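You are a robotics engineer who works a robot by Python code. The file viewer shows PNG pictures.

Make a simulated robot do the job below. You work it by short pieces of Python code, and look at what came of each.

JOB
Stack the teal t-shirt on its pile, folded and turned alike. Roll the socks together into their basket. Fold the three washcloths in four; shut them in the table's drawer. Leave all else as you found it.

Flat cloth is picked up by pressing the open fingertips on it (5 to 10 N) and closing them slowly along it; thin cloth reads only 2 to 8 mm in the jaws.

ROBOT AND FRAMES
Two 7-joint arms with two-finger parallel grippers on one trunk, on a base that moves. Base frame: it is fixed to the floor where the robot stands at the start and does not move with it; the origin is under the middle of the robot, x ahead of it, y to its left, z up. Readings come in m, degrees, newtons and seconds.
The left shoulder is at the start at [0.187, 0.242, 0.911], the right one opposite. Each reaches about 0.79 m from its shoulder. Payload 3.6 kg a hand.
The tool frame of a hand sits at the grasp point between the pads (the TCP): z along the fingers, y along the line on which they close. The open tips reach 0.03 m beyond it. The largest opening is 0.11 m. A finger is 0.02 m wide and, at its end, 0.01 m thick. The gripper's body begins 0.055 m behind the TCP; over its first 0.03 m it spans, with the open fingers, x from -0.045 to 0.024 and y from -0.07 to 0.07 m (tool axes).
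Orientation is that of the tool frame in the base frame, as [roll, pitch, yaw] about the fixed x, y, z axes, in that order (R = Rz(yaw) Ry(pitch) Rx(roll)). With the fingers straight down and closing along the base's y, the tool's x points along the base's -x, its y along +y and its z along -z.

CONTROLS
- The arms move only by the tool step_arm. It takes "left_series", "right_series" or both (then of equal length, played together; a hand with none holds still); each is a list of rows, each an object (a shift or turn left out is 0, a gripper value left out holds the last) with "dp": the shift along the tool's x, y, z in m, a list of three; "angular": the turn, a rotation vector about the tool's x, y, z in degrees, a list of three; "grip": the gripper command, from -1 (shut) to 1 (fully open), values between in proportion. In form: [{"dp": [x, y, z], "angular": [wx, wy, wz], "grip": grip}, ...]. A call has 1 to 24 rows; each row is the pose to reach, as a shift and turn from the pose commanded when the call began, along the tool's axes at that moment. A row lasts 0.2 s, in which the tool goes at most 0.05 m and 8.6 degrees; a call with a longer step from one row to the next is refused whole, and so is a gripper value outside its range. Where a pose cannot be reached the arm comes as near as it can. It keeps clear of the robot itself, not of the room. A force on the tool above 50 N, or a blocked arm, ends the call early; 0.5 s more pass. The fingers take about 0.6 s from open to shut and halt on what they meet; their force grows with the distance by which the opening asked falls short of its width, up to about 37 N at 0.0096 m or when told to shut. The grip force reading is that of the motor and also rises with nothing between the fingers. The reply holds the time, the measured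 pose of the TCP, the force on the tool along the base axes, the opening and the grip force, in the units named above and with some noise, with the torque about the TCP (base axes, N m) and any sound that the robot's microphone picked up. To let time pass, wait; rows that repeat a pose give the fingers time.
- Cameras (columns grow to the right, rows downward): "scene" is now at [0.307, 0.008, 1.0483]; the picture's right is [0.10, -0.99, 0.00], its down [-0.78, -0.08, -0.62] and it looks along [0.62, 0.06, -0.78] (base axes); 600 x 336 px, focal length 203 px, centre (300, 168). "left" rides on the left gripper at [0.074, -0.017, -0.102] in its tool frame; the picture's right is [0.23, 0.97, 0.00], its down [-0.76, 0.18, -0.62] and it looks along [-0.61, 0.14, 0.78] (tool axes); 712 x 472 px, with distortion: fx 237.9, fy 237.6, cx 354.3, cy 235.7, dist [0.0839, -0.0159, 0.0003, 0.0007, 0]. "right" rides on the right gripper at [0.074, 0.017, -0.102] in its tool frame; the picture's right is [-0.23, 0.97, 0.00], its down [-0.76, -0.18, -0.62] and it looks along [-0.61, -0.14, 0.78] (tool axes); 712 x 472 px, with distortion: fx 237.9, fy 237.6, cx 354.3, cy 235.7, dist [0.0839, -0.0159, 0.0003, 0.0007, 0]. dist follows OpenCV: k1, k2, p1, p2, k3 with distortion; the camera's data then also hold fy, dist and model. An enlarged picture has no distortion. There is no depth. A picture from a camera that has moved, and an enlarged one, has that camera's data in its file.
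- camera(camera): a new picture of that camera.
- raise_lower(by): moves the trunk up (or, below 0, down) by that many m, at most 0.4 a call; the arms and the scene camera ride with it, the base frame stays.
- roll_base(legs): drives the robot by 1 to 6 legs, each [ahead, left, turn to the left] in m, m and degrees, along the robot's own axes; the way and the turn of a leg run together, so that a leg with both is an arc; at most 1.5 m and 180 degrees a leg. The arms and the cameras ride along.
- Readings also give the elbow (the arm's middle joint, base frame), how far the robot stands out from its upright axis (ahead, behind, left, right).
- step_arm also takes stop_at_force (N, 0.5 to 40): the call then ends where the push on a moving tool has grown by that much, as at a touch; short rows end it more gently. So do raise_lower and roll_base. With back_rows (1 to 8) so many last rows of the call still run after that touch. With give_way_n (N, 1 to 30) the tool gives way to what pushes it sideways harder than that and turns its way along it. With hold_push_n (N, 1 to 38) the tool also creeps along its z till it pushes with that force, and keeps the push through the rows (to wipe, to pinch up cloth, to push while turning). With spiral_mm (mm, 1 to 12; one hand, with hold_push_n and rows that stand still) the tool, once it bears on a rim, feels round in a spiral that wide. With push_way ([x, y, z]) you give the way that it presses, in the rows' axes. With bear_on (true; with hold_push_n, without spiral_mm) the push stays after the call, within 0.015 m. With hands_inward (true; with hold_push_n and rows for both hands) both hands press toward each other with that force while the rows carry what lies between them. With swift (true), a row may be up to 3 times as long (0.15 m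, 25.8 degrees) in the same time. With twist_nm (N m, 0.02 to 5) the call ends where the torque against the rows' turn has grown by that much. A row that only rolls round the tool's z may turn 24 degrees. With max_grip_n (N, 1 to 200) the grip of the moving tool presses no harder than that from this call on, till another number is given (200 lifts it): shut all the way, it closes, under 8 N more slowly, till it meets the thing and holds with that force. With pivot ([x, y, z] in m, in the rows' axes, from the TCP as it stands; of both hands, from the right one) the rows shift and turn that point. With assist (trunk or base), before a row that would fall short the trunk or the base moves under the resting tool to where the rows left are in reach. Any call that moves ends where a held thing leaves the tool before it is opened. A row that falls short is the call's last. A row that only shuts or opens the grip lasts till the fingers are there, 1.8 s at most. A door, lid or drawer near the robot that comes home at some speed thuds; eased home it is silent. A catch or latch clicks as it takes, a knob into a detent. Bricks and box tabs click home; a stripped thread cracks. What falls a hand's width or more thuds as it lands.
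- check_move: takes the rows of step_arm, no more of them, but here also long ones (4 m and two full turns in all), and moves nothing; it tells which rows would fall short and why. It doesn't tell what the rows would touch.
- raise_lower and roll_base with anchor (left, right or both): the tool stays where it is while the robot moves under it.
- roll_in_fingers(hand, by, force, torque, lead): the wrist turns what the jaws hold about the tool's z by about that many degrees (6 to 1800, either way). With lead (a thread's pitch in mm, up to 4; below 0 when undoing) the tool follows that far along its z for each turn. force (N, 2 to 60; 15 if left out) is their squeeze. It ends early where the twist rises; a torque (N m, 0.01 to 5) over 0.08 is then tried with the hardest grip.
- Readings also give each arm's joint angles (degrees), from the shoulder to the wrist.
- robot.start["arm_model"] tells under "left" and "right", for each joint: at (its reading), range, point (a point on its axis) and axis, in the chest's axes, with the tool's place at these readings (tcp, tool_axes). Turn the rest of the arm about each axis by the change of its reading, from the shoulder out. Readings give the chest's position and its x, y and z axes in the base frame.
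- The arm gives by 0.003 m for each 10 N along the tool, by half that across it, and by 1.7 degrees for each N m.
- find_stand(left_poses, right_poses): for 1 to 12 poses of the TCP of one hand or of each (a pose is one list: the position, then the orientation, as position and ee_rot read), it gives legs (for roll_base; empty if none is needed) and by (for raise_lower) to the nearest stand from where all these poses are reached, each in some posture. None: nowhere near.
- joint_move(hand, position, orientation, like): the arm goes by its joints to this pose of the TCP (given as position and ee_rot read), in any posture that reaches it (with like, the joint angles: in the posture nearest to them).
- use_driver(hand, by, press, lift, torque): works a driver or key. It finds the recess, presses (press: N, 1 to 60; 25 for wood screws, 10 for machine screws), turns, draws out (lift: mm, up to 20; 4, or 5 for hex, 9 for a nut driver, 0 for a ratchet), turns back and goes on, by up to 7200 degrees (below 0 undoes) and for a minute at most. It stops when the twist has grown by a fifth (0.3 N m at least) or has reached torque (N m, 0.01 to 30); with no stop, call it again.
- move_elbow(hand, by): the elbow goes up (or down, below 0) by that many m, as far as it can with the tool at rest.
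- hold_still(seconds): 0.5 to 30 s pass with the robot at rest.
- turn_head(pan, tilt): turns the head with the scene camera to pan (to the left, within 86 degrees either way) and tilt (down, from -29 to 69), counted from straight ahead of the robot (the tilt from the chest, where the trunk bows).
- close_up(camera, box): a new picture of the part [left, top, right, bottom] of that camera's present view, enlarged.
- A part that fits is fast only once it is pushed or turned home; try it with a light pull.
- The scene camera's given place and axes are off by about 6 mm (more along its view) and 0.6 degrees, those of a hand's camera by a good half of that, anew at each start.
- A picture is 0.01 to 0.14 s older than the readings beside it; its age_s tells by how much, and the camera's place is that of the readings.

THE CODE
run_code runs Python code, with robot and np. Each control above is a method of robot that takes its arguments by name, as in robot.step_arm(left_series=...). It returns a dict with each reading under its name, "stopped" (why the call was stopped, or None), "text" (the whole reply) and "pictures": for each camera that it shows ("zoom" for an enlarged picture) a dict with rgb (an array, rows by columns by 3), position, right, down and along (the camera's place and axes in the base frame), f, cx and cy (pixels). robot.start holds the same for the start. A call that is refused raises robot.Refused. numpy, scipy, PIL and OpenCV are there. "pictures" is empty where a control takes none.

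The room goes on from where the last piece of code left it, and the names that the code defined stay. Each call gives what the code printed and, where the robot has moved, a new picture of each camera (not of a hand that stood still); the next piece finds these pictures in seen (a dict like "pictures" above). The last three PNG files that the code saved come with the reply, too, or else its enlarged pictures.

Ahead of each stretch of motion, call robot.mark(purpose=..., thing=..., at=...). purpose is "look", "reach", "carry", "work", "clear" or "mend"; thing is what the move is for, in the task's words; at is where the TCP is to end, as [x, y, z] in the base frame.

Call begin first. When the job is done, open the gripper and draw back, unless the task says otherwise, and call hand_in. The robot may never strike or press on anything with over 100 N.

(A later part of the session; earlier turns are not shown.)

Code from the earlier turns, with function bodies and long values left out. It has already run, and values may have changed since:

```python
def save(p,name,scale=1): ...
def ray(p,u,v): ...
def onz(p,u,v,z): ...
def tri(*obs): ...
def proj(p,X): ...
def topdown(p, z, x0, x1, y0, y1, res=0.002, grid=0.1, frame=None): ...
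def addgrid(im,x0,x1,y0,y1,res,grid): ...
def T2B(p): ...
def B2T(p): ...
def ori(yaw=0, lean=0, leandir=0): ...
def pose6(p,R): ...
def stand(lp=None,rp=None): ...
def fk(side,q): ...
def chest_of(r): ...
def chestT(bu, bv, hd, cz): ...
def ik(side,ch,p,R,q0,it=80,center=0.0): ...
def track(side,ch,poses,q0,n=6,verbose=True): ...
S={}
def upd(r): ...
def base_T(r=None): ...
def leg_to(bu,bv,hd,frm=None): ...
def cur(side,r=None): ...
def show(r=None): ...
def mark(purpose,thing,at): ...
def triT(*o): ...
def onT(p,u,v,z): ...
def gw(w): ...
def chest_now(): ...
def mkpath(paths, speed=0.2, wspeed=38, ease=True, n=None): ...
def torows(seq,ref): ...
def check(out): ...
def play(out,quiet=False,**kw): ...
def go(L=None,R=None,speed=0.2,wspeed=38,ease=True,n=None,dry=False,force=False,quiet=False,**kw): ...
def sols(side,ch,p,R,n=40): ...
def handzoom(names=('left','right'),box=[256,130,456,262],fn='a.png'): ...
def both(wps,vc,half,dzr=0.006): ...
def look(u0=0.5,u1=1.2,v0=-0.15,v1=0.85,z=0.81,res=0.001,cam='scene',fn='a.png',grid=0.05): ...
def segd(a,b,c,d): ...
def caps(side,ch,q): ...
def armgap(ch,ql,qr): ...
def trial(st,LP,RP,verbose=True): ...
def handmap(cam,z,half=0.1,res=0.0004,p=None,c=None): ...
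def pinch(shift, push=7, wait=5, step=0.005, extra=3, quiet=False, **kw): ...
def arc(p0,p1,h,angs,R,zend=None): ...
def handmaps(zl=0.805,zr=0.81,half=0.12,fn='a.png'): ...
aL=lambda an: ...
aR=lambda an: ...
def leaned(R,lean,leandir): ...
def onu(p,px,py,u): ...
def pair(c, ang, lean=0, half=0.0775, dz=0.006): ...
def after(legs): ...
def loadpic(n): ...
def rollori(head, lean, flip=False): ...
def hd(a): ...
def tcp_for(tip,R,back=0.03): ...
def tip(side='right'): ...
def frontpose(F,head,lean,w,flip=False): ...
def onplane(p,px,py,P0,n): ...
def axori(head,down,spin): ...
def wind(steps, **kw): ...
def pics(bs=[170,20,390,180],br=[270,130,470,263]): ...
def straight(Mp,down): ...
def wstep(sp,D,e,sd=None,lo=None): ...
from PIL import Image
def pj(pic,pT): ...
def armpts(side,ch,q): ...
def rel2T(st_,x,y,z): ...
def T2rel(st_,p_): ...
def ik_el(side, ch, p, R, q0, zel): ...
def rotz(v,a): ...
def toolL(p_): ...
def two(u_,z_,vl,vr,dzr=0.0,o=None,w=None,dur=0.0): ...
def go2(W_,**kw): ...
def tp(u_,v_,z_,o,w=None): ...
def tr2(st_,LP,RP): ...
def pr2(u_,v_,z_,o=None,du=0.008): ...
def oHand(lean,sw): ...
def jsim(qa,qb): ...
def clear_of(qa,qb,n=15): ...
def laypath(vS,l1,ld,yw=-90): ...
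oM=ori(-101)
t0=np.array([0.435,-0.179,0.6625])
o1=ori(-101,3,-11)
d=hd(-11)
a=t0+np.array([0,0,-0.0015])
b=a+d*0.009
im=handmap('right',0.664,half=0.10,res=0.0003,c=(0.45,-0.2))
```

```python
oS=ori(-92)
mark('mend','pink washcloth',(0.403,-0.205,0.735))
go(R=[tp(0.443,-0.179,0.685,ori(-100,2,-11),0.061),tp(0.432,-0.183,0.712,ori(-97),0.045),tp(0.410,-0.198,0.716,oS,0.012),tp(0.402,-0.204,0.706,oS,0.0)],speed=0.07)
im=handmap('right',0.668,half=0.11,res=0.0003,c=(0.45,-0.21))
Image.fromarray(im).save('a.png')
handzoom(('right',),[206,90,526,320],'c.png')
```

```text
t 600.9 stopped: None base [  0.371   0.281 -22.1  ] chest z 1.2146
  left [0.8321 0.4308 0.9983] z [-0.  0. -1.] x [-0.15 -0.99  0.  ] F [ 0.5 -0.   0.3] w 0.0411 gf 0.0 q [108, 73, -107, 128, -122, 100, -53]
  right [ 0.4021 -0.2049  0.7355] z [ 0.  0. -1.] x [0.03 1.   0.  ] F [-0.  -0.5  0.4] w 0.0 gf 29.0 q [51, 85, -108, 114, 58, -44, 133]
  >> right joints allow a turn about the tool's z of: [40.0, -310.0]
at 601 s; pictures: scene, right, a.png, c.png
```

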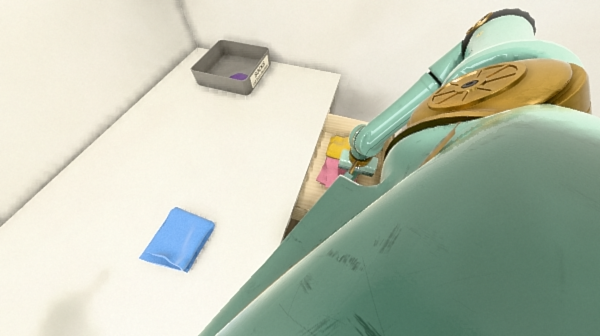

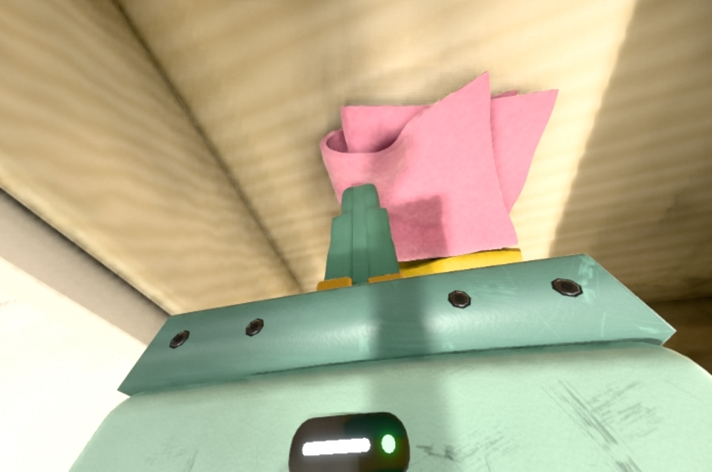

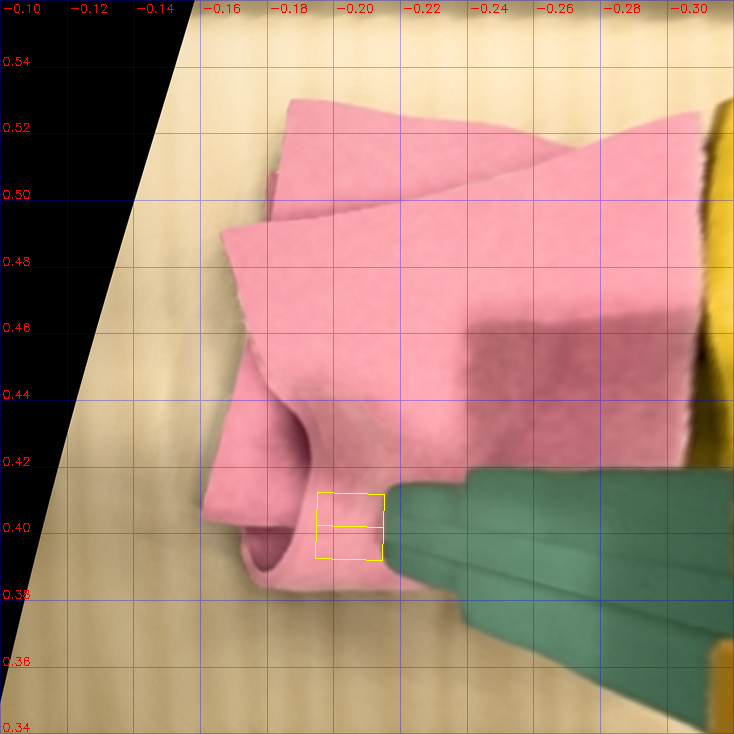

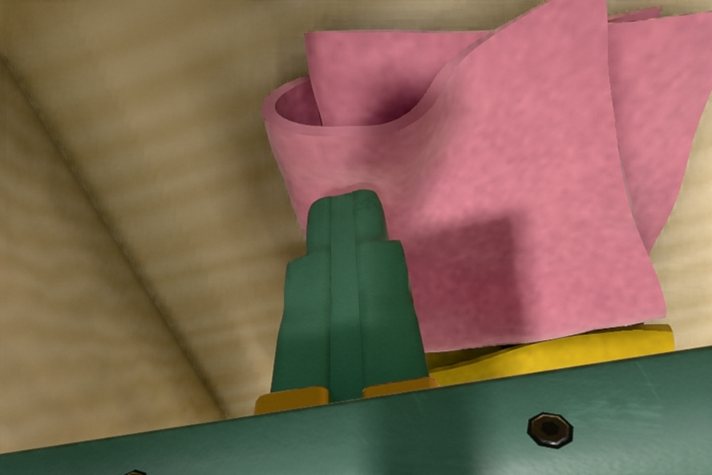

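```python
mark('mend','pink washcloth',(0.452,-0.2,0.701))
go(R=[tp(0.404,-0.197,0.692,oS,0.0),tp(0.418,-0.197,0.680,oS,0.0),tp(0.435,-0.199,0.673,oS,0.0),tp(0.452,-0.202,0.671,oS,0.0)],speed=0.035)
im=handmap('right',0.668,half=0.11,res=0.0003,c=(0.45,-0.21))
Image.fromarray(im).save('a.png')
handzoom(('right',),[206,90,526,320],'c.png')
```

```text
t 603.6 stopped: None base [  0.371   0.281 -22.1  ] chest z 1.2163
  left [0.8322 0.4309 0.9982] z [-0.  0. -1.] x [-0.15 -0.99  0.  ] F [ 0.4 -0.2  0.2] w 0.0411 gf 0.0 q [107, 73, -107, 128, -122, 99, -53]
  right [ 0.4518 -0.2013  0.7003] z [ 0.  0. -1.] x [0.03 1.   0.  ] F [-0.5 -0.7  0.5] w 0.0 gf 28.7 q [54, 73, -109, 105, 61, -45, 135]
  >> right joints allow a turn about the tool's z of: [40.0, -320.0]
at 604 s; pictures: scene, right, a.png, c.png
```

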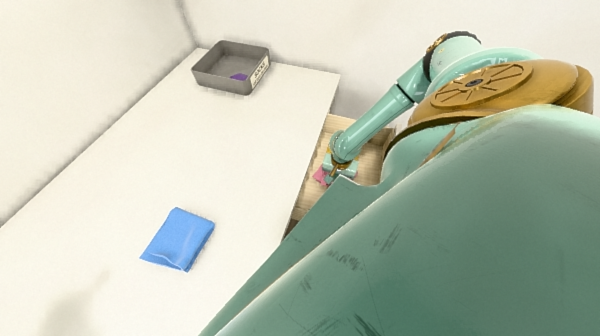

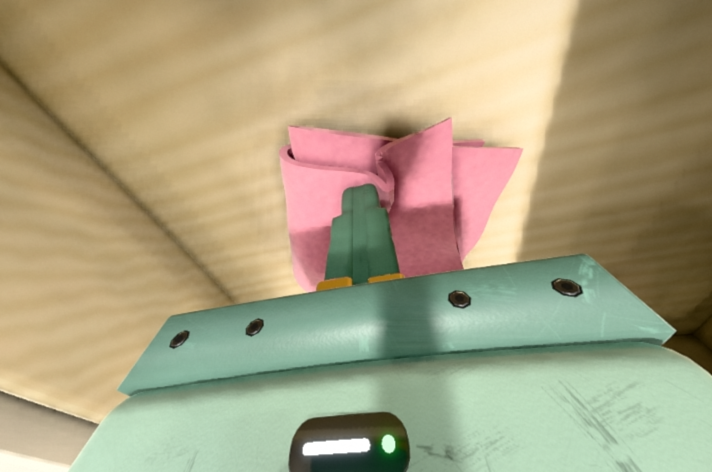

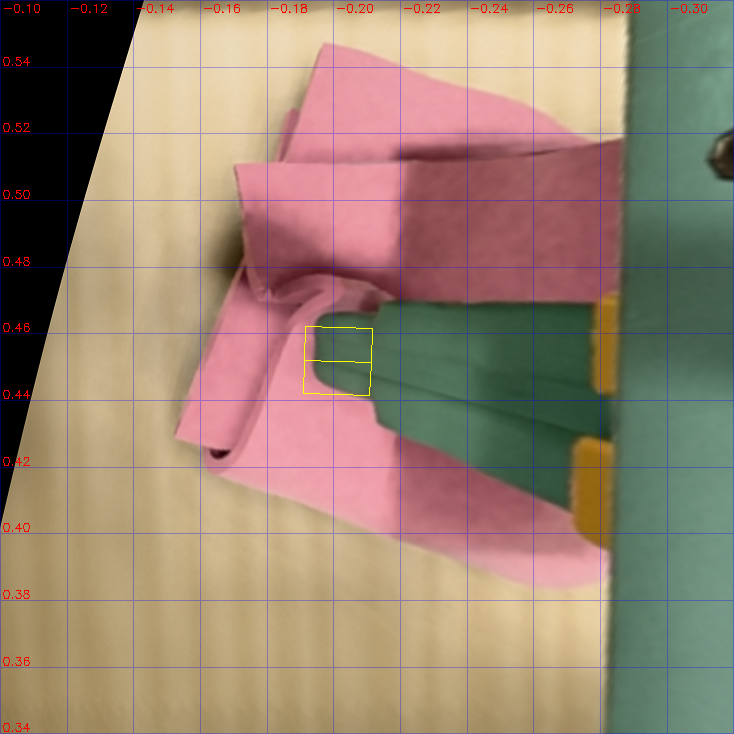

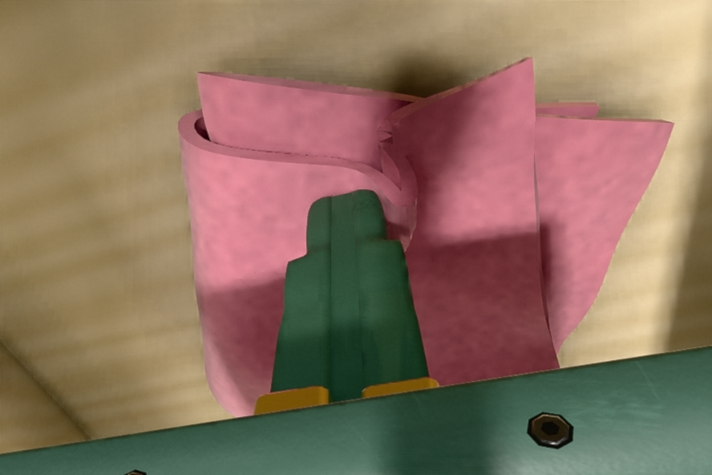

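```python
oP=ori(-102)
mark('mend','pink washcloth',(0.40,-0.232,0.73))
go(R=[tp(0.453,-0.203,0.695,ori(-93),0.0),tp(0.435,-0.215,0.708,ori(-97),0.02),tp(0.400,-0.230,0.702,oP,0.041)],speed=0.07)
im=handmap('right',0.664,half=0.11,res=0.0003,c=(0.45,-0.235))
Image.fromarray(im).save('a.png')
p=robot.camera(camera='right')['pictures']['right']
save(p,'b.png',2)
```

```text
t 605.7 stopped: None base [  0.371   0.281 -22.1  ] chest z 1.2163
  left [0.8322 0.4309 0.9982] z [-0.  0. -1.] x [-0.15 -0.99  0.  ] F [ 0.4 -0.1  0.5] w 0.0411 gf 0.0 q [107, 73, -107, 128, -122, 99, -53]
  right [ 0.3997 -0.2302  0.7327] z [ 0. -0. -1.] x [ 0.21  0.98 -0.  ] F [-0.1 -0.5  0.2] w 0.0413 gf 0.1 q [52, 85, -108, 110, 62, -41, 136]
  >> right joints allow a turn about the tool's z of: [30.0, -310.0]
at 606 s; pictures: scene, right, a.png, b.png
```

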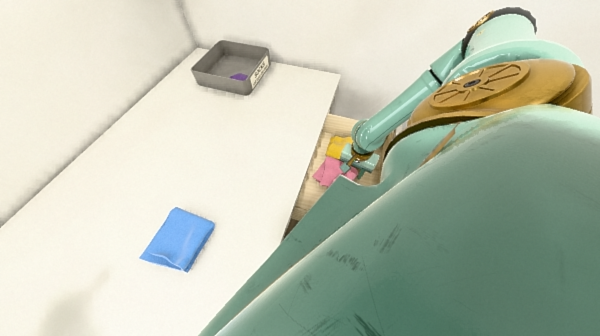

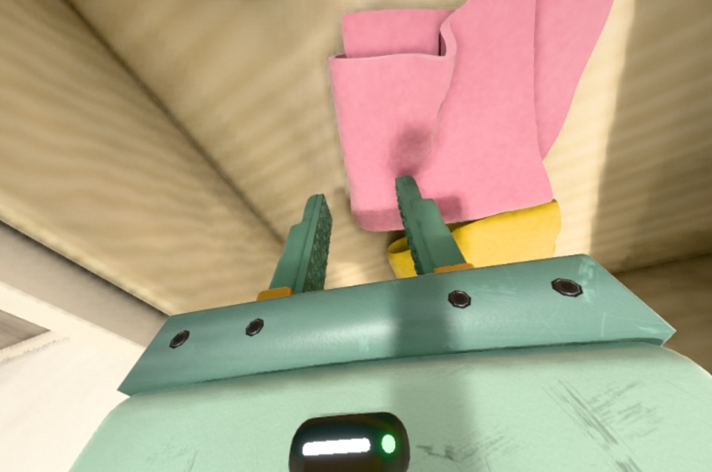

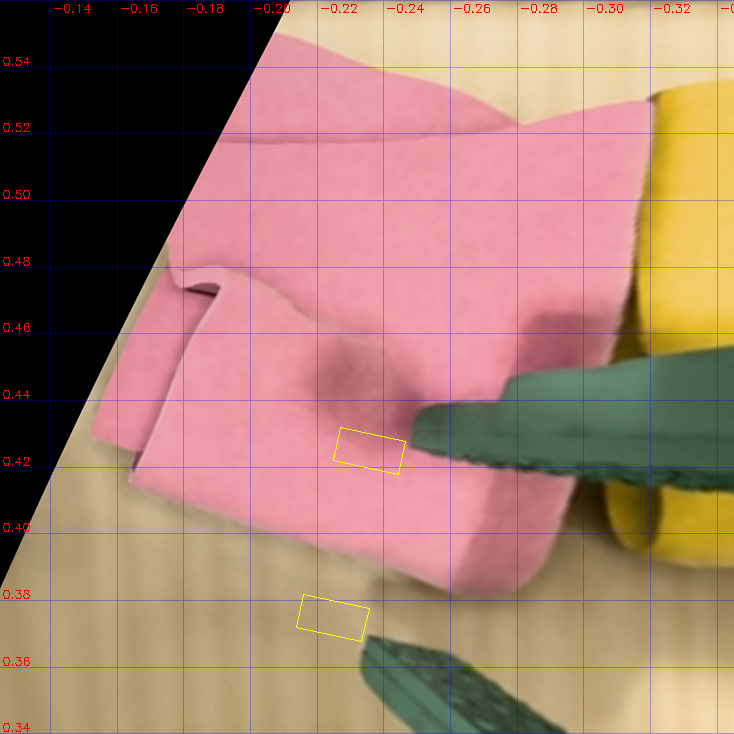

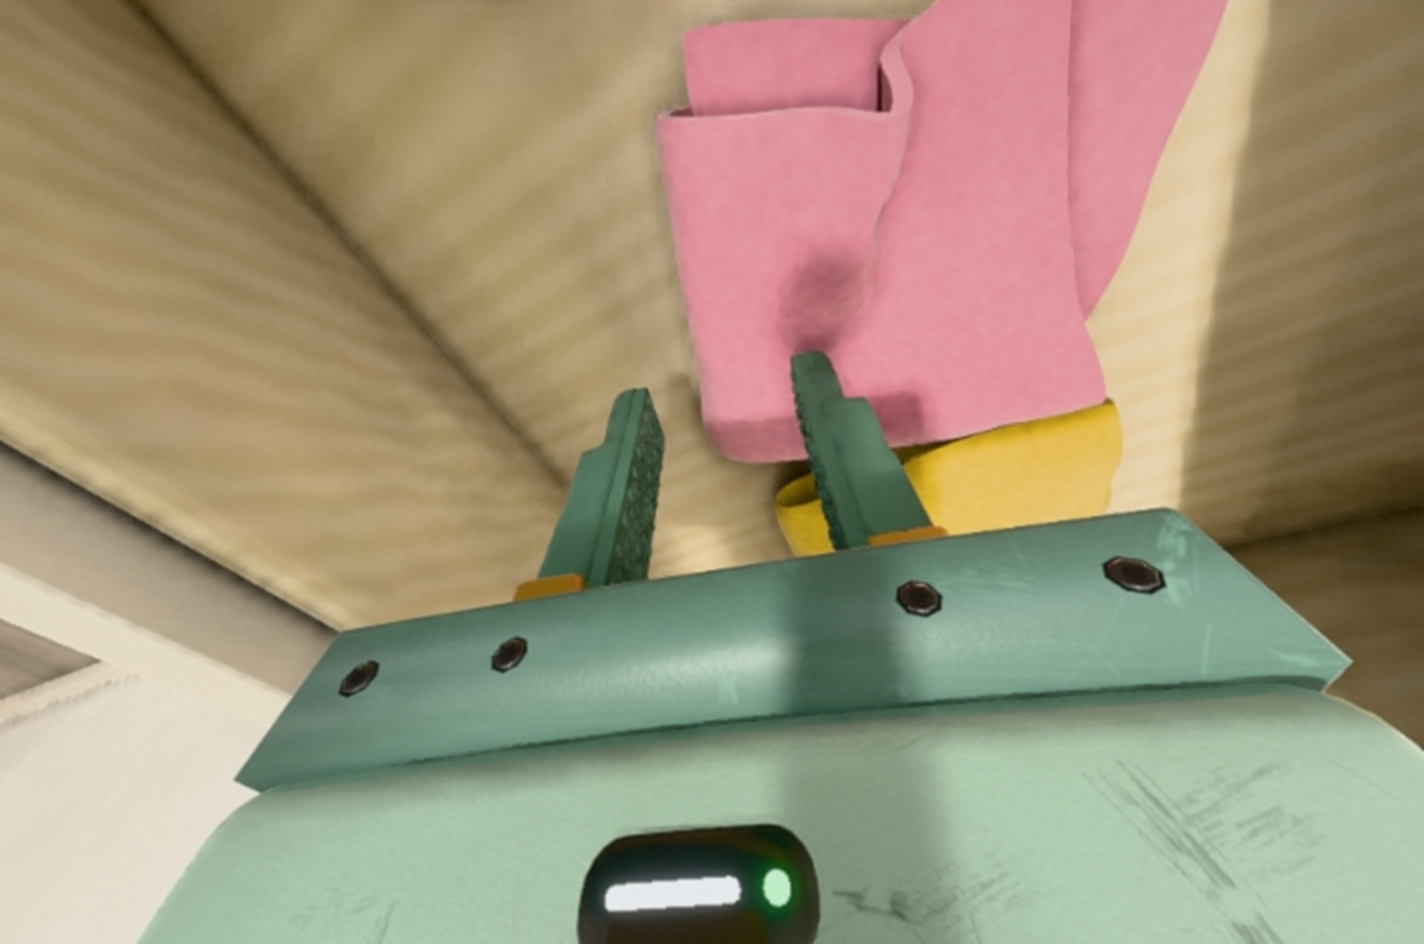

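```python
oP=ori(-108)
mark('mend','pink washcloth',(0.407,-0.226,0.70))
go(R=[((0.407,-0.226,0.700),oP,0.041)],speed=0.08,quiet=True)
pinch({'right':hd(-18)*0.014},push=6)
handzoom(('right',),[206,60,526,290],'c.png')
```

```text
t 610.0 stopped: None base [  0.371   0.281 -22.1  ] chest z 1.2164
  left [0.8321 0.431  0.9982] z [ 0. -0. -1.] x [-0.15 -0.99 -0.  ] F [ 0.4 -0.3  0.3] w 0.0411 gf 0.0 q [107, 73, -107, 128, -122, 99, -53]
  right [ 0.4199 -0.2302  0.6907] z [-0.  0. -1.] x [0.3  0.95 0.  ] F [-1.9 -0.3  4.9] w 0.0083 gf 34.4 q [50, 76, -108, 100, 63, -38, 142]
  >> right joints allow a turn about the tool's z of: [30.0, -330.0]
at 610 s; pictures: scene, right, c.png
```

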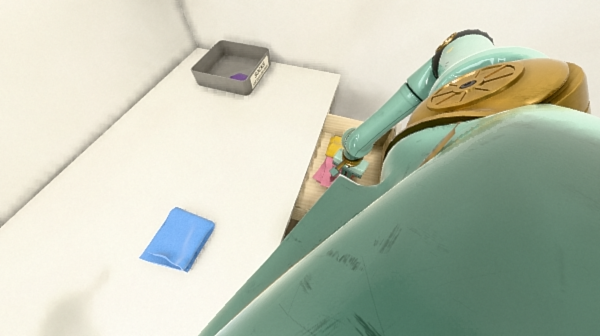

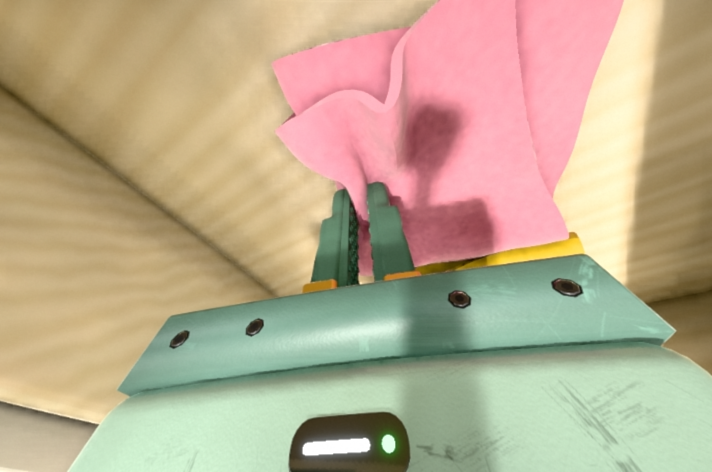

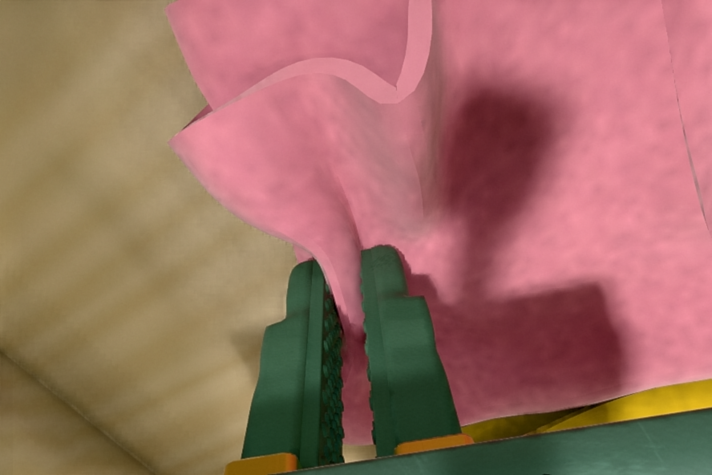

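```python
mark('mend','pink washcloth',(0.465,-0.23,0.83))
go(R=[((0.424,-0.230,0.72),ori(-106),None),((0.445,-0.229,0.775),ori(-98),None),((0.465,-0.228,0.828),ori(-90),None)],speed=0.1)
p=robot.camera(camera='right')['pictures']['right']
save(p,'b.png',2)
z=robot.close_up(camera='scene',box=[295,120,385,205])['pictures']['zoom']; save(z,'a.png',1.5)
```

```text
t 612.3 stopped: None base [  0.371   0.281 -22.1  ] chest z 1.2163
  left [0.8322 0.4307 0.9982] z [-0.  0. -1.] x [-0.15 -0.99  0.  ] F [ 0.2 -0.2  0.3] w 0.0411 gf 0.1 q [107, 73, -107, 128, -122, 99, -53]
  right [ 0.4657 -0.2285  0.8267] z [-0. -0. -1.] x [ 0.  1. -0.] F [-0.2 -0.5  0. ] w 0.0078 gf 32.7 q [62, 90, -97, 121, 82, -64, 124]
  >> right joints allow a turn about the tool's z of: [40.0, -290.0]
at 613 s; pictures: scene, right, b.png, a.png
```

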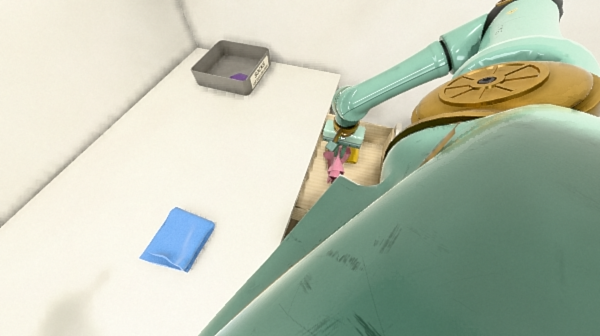

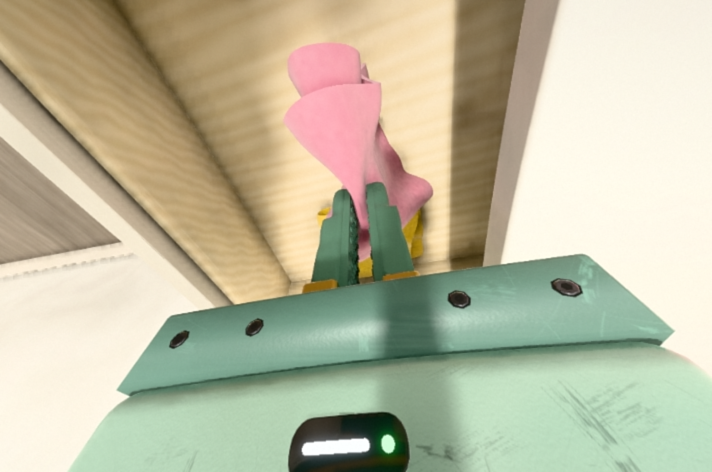

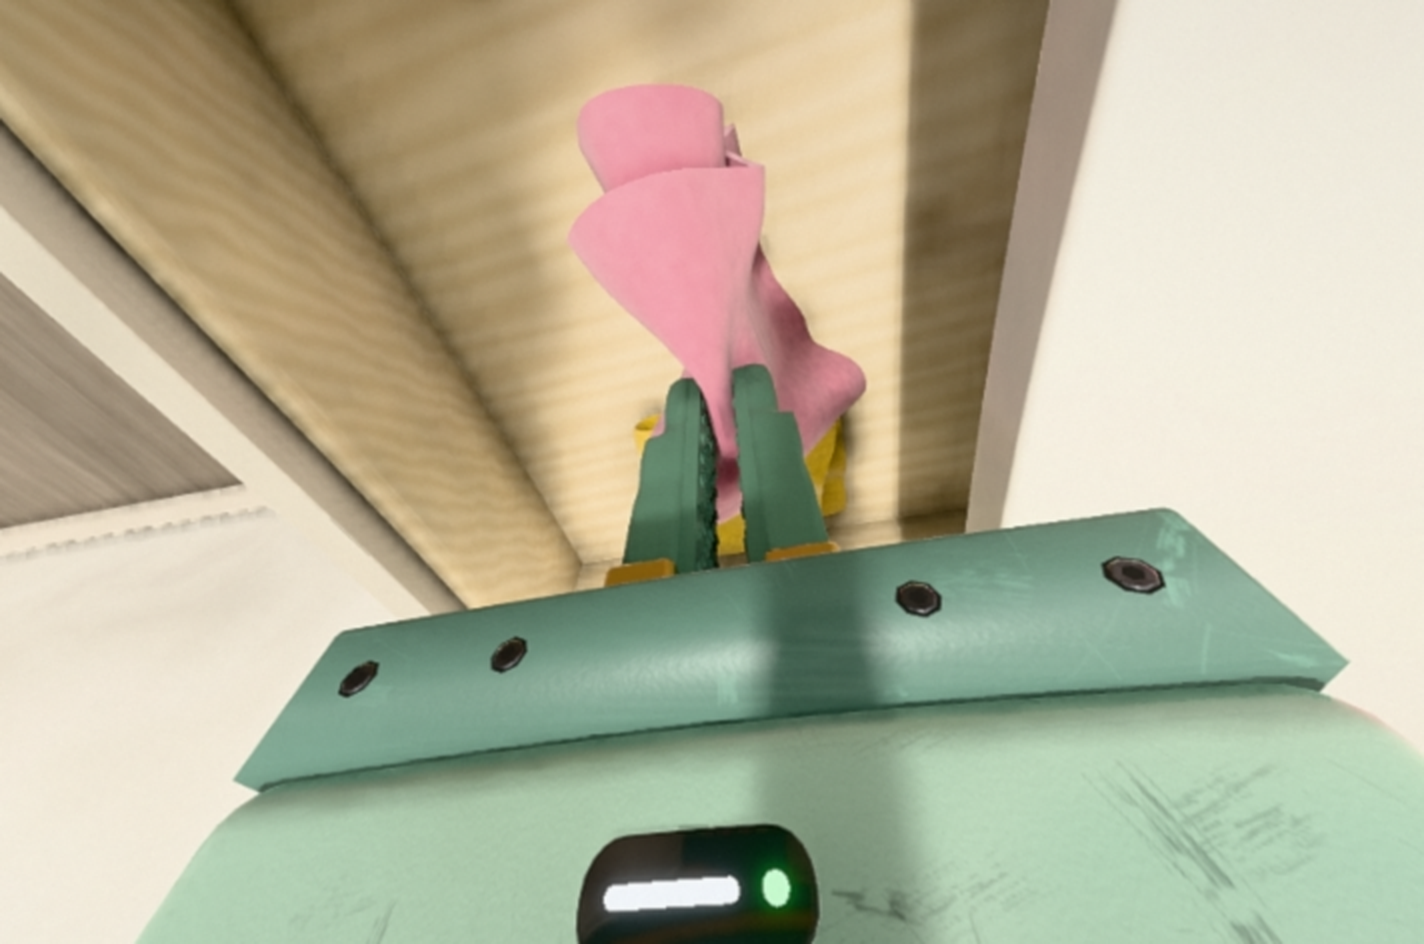

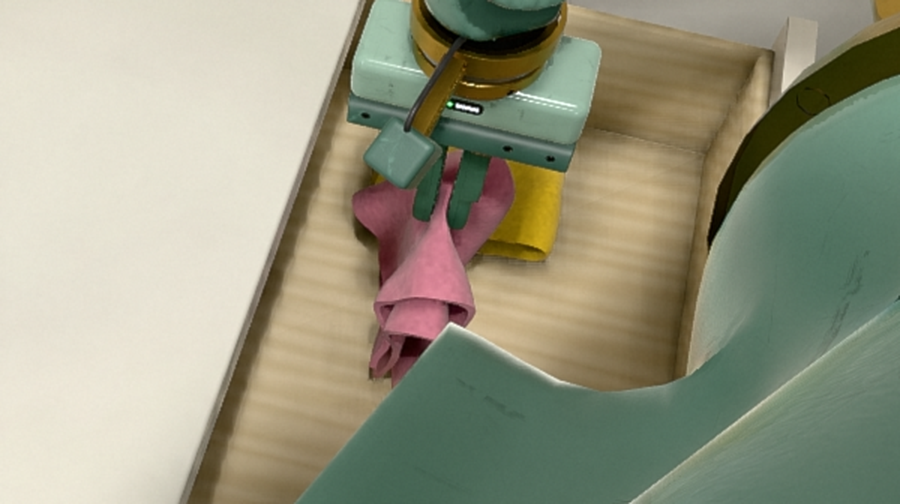

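```python
z=robot.close_up(camera='scene',box=[318,142,358,192])['pictures']['zoom']; save(z,'a.png',2)
z=robot.close_up(camera='right',box=[276,30,446,230])['pictures']['zoom']; save(z,'b.png',2)
```

```text
at 614 s; pictures: a.png, b.png
```

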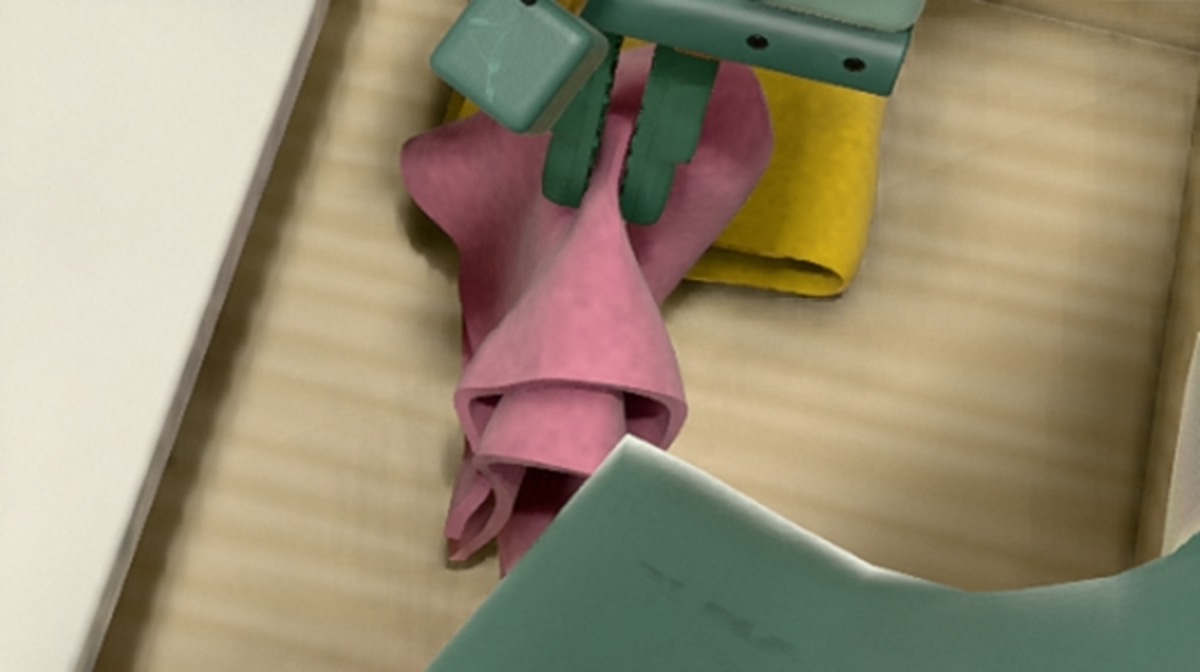

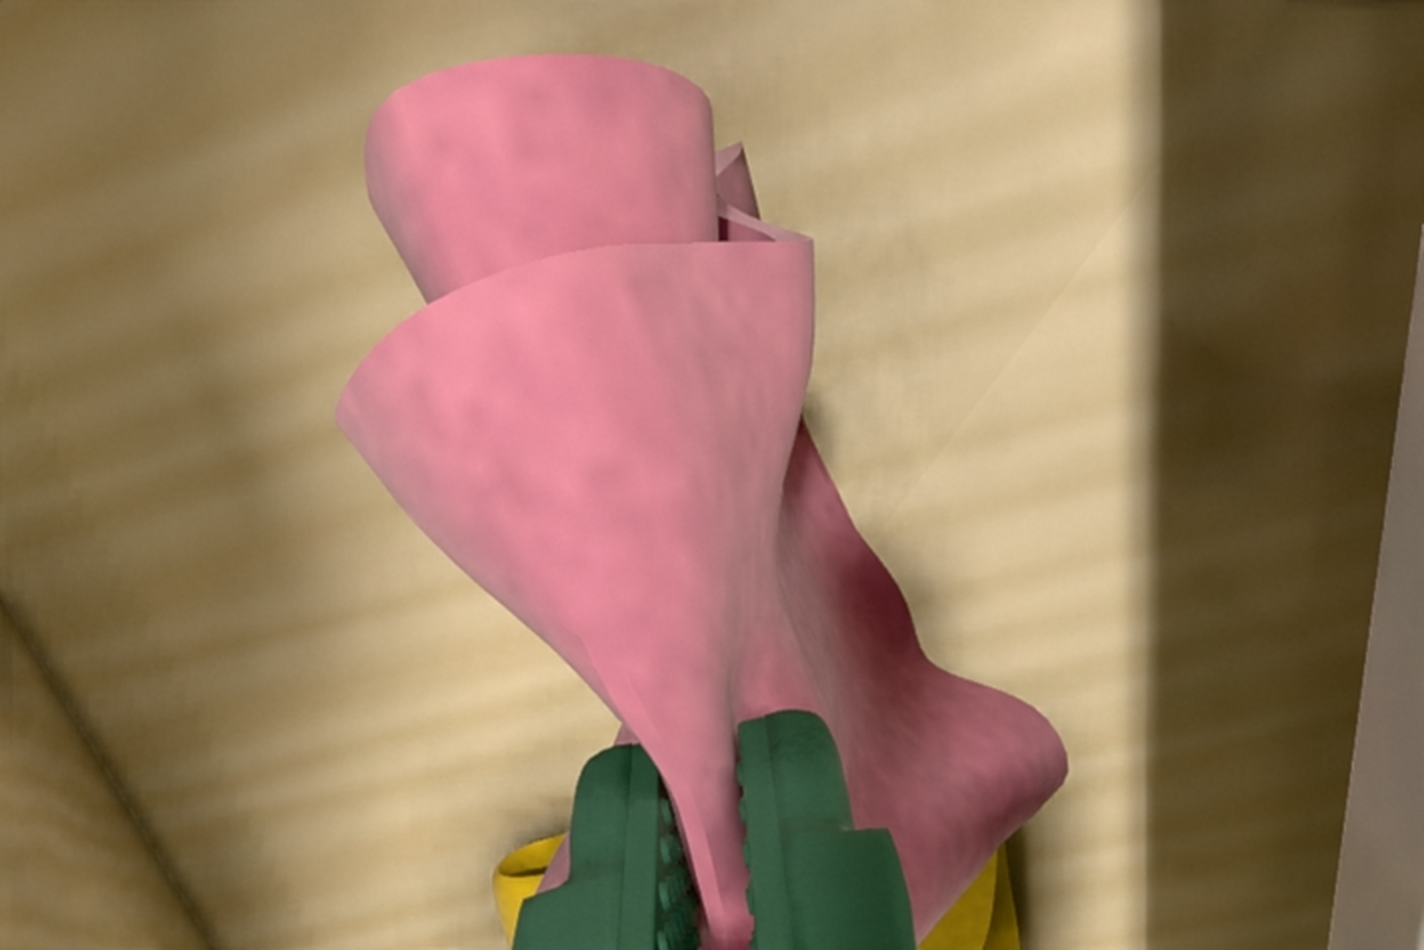

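```python
LP=laypath(-0.238,20,6)
mark('mend','pink washcloth',LP[-1][0])
ok=go(R=LP,speed=0.08,dry=True)
go(R=LP[:3],speed=0.08)
p=robot.camera(camera='right')['pictures']['right']
save(p,'b.png',2)
z=robot.close_up(camera='scene',box=[300,130,380,200])['pictures']['zoom']; save(z,'a.png',1.5)
```

```text
rows 13 check: every row is in reach
t 616.0 stopped: None base [  0.371   0.281 -22.1  ] chest z 1.2163
  left [0.8322 0.4308 0.9983] z [-0.  0. -1.] x [-0.15 -0.99  0.  ] F [ 0.4 -0.2  0.2] w 0.0411 gf 0.0 q [107, 73, -107, 128, -122, 99, -53]
  right [ 0.4365 -0.2379  0.7406] z [ 0.33  0.03 -0.94] x [-0.01  1.    0.03] F [-0.3 -0.9  0.4] w 0.0077 gf 32.6 q [49, 87, -107, 107, 37, -15, 132]
  >> right joints allow a turn about the tool's z of: [40.0, -310.0]
at 616 s; pictures: scene, right, b.png, a.png
```

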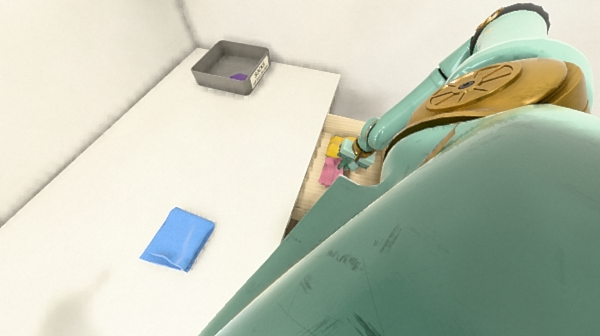

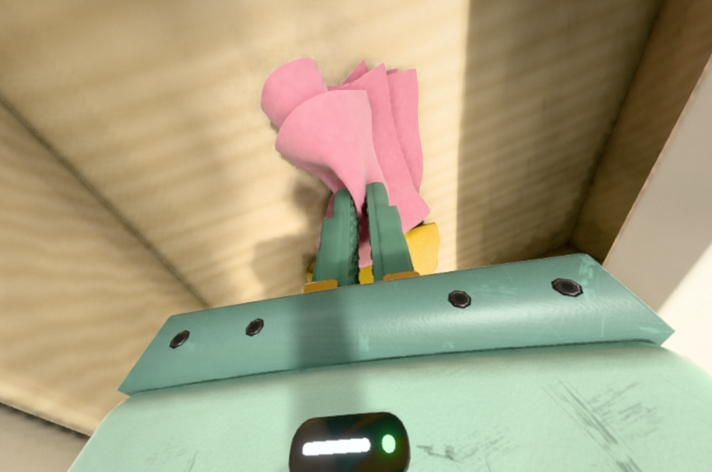

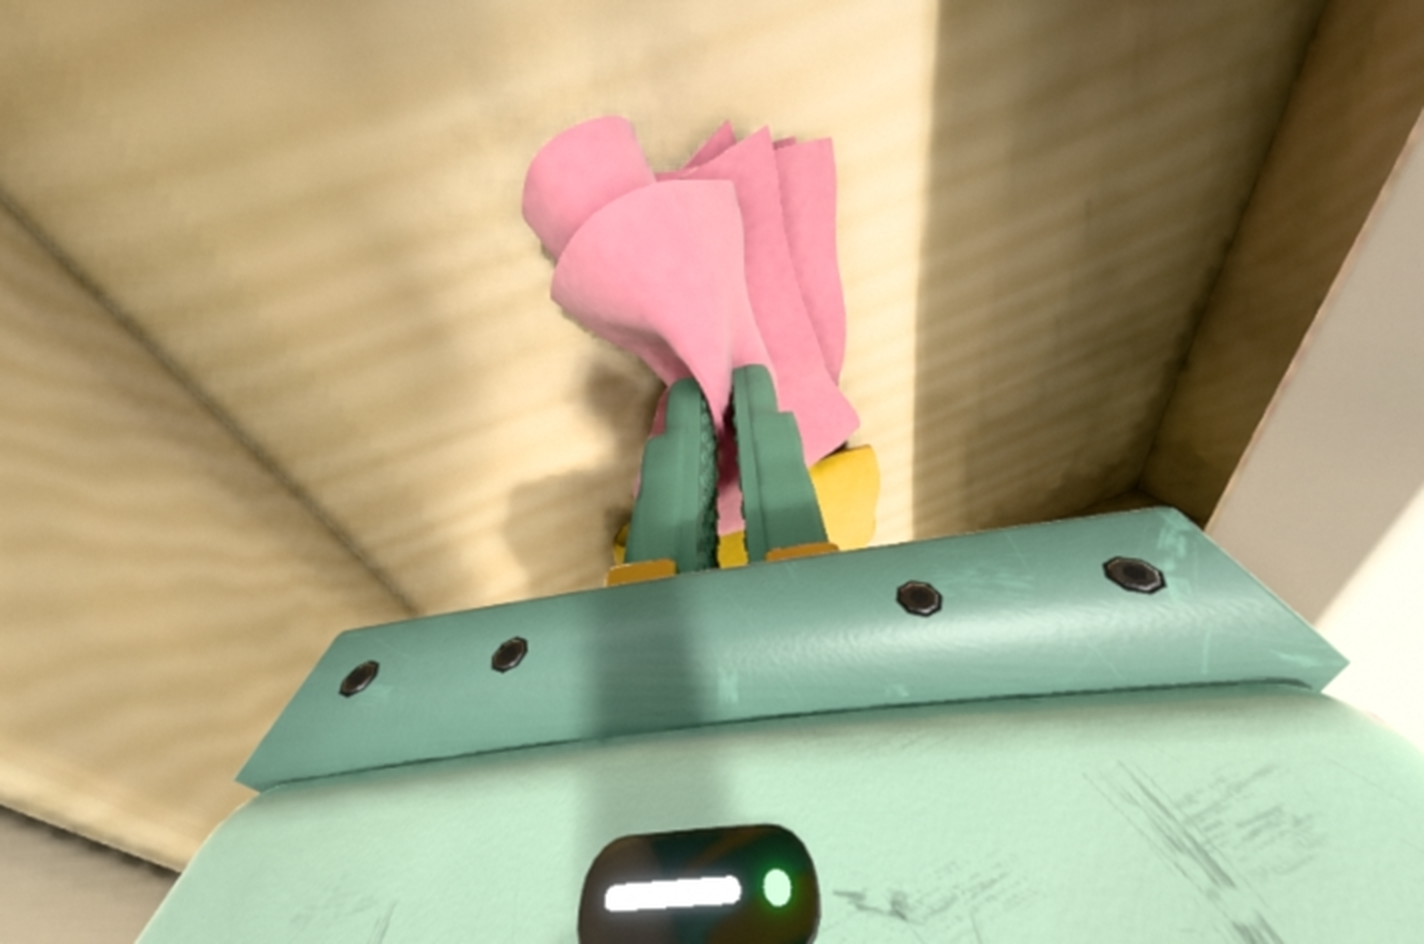

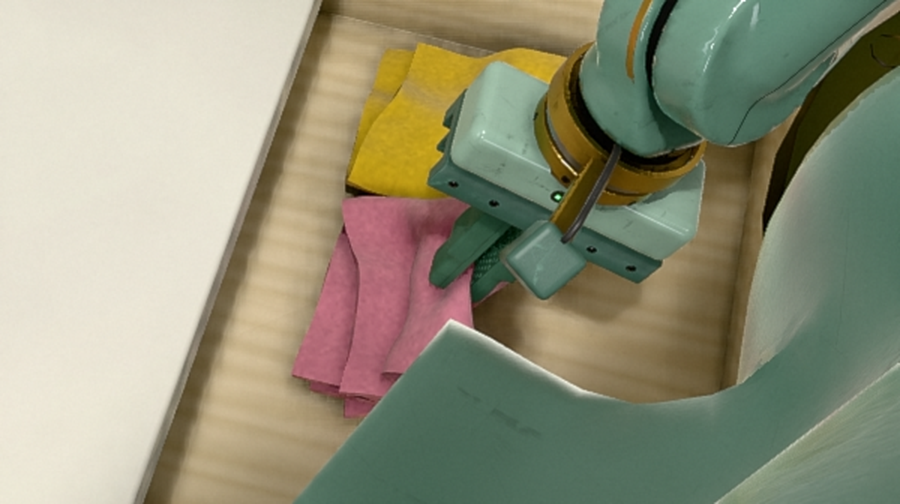

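```python
go(R=LP[3:],speed=0.06,quiet=True)
p0,R_=cur('right')
mark('clear','pink washcloth',(0.40,-0.225,0.77))
go(R=[(p0+np.array([-0.016,0,0.0]),R_,0.044)],n=4,quiet=True)
go(R=[(p0+np.array([-0.02,0,0.03]),R_,0.044),((0.415,-0.21,0.785),ori(-88,4,0),0.044)],speed=0.08)
im=handmap('right',0.664,half=0.13,res=0.0004,c=(0.45,-0.235))
Image.fromarray(im).save('a.png')
p=robot.camera(camera='right')['pictures']['right']
save(p,'b.png',2)
```

```text
t 620.9 stopped: None base [  0.371   0.281 -22.1  ] chest z 1.2163
  left [0.8321 0.4308 0.9983] z [ 0. -0. -1.] x [-0.15 -0.99 -0.  ] F [ 0.5 -0.   0.1] w 0.0411 gf 0.0 q [107, 73, -107, 128, -122, 99, -53]
  right [ 0.4152 -0.2089  0.7851] z [ 0.06 -0.   -1.  ] x [-0.03  1.   -0.01] F [-0.2 -0.5 -0.1] w 0.0437 gf 0.0 q [45, 92, -96, 122, 61, -46, 127]
  >> right joints allow a turn about the tool's z of: [40.0, -290.0]
at 621 s; pictures: scene, right, a.png, b.png
```

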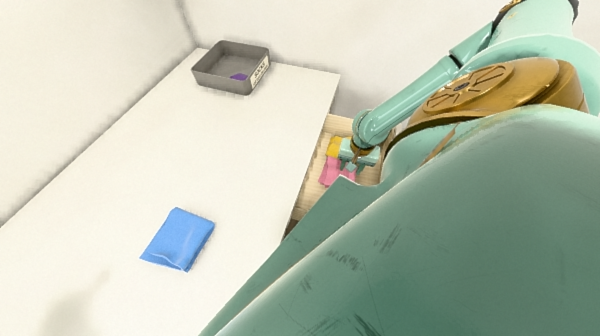

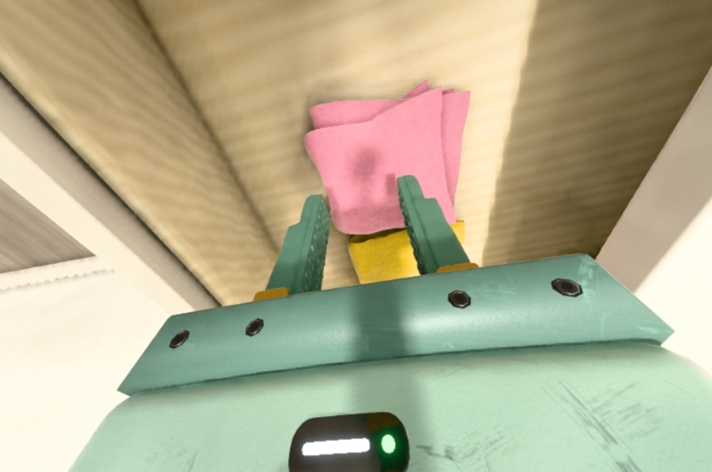

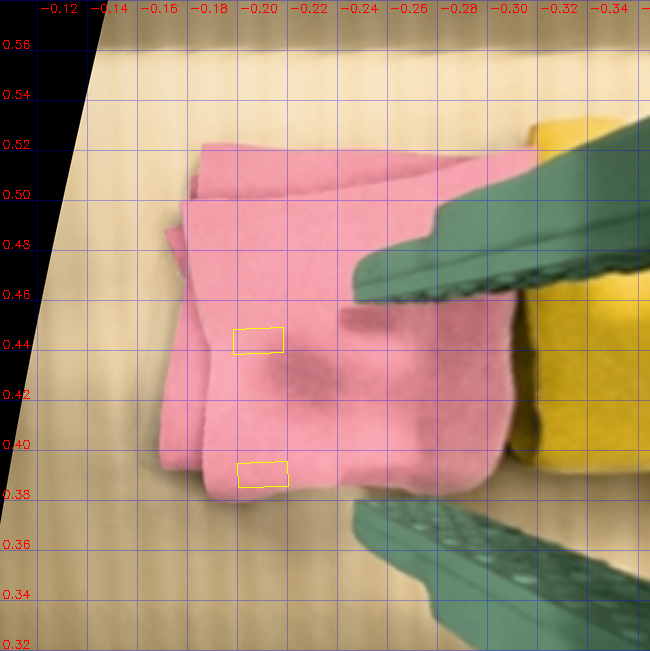

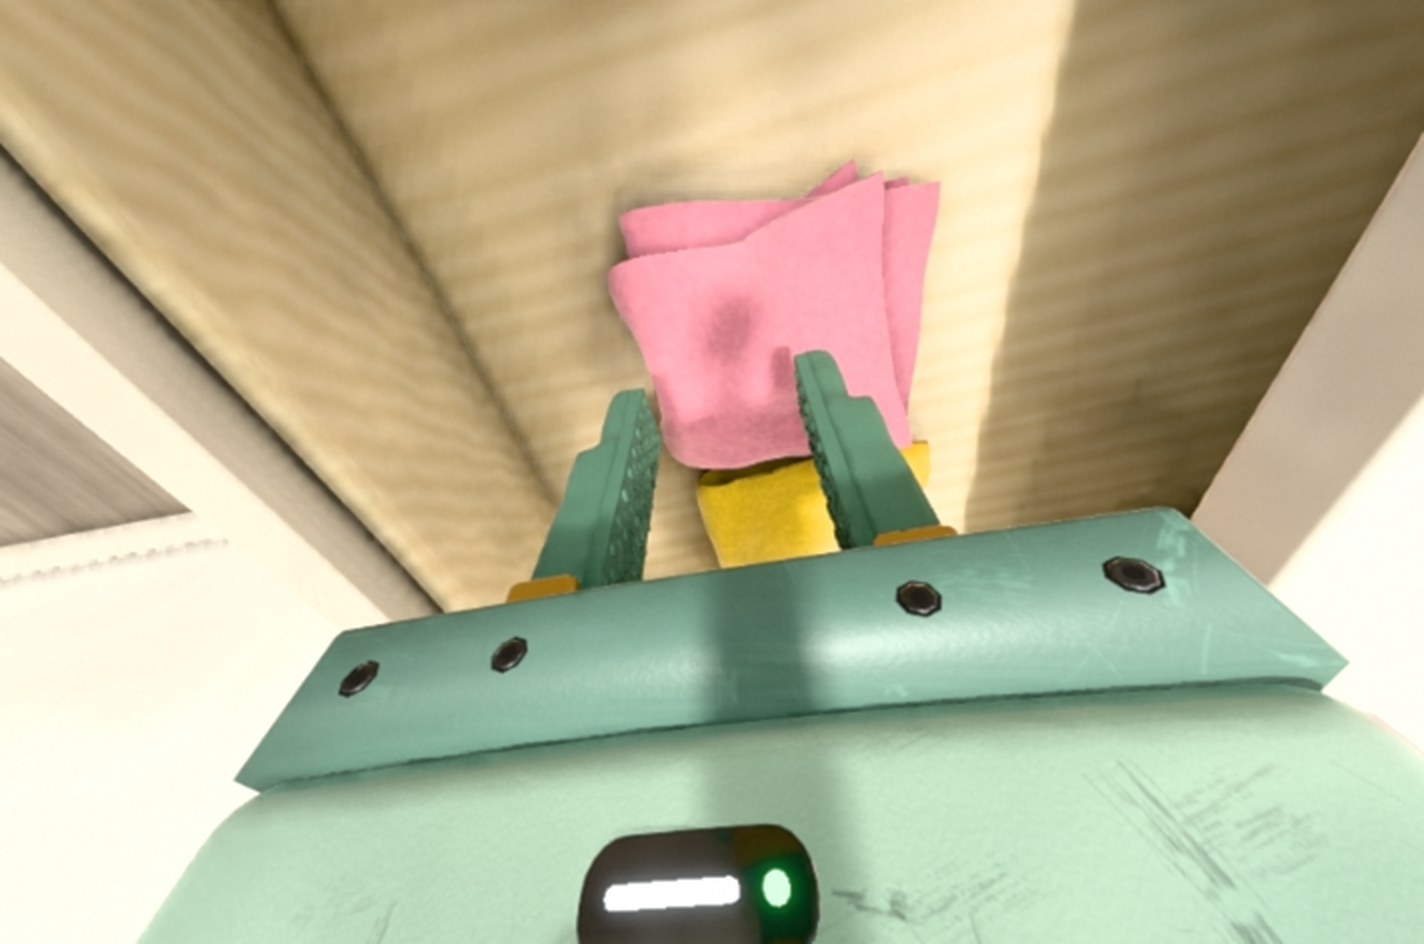

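```python
look(0.66,0.93,0.03,0.30,0.82,0.0004,fn='a.png')
WB=[((0.435,-0.21,0.86),ori(-78,2,0),0.043),((0.55,-0.18,0.925),ori(-48,4,90),0.042),((0.70,-0.04,0.93),ori(-16,11,90),0.041),((0.79,0.095,0.90),ori(0,14,90),0.041)]
go(R=WB,speed=0.22,dry=True)
```

```text
rows 16 check: every row is in reach
at 621 s; pictures: scene, a.png
```

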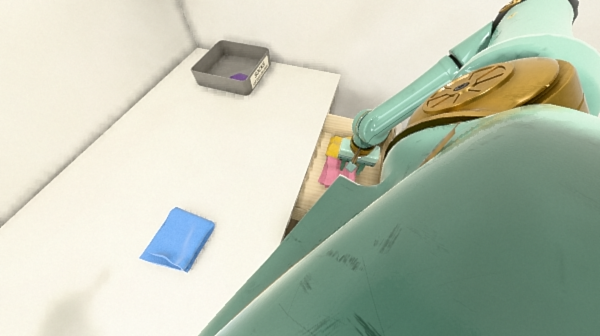

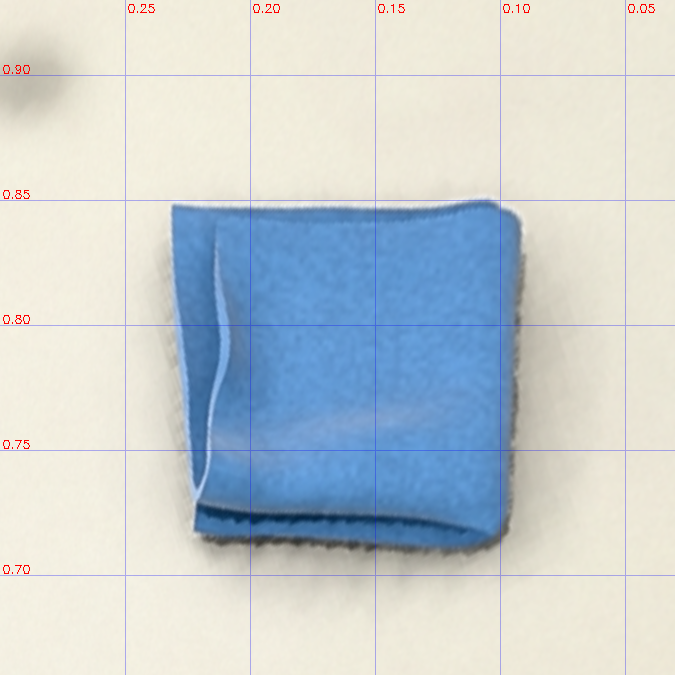

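```python
mark('reach','blue washcloth',(0.79,0.095,0.90))
go(R=WB,speed=0.22)
im=handmap('right',0.822,half=0.13,res=0.0004,c=(0.79,0.135))
Image.fromarray(im).save('a.png')
```

```text
t 624.6 stopped: None base [  0.371   0.281 -22.1  ] chest z 1.2168
  left [0.8325 0.431  0.998 ] z [-0.  0. -1.] x [-0.15 -0.99  0.  ] F [ 0.3 -0.  -0.1] w 0.0411 gf 0.1 q [107, 73, -107, 128, -122, 99, -53]
  right [0.7895 0.0945 0.9015] z [-0.    0.24 -0.97] x [-1. -0.  0.] F [-0.7 -0.8  0.3] w 0.0406 gf 0.1 q [68, 17, -74, 89, 104, -103, 76]
  >> right joints allow a turn about the tool's z of: [100.0, -250.0]
at 625 s; pictures: scene, right, a.png
```

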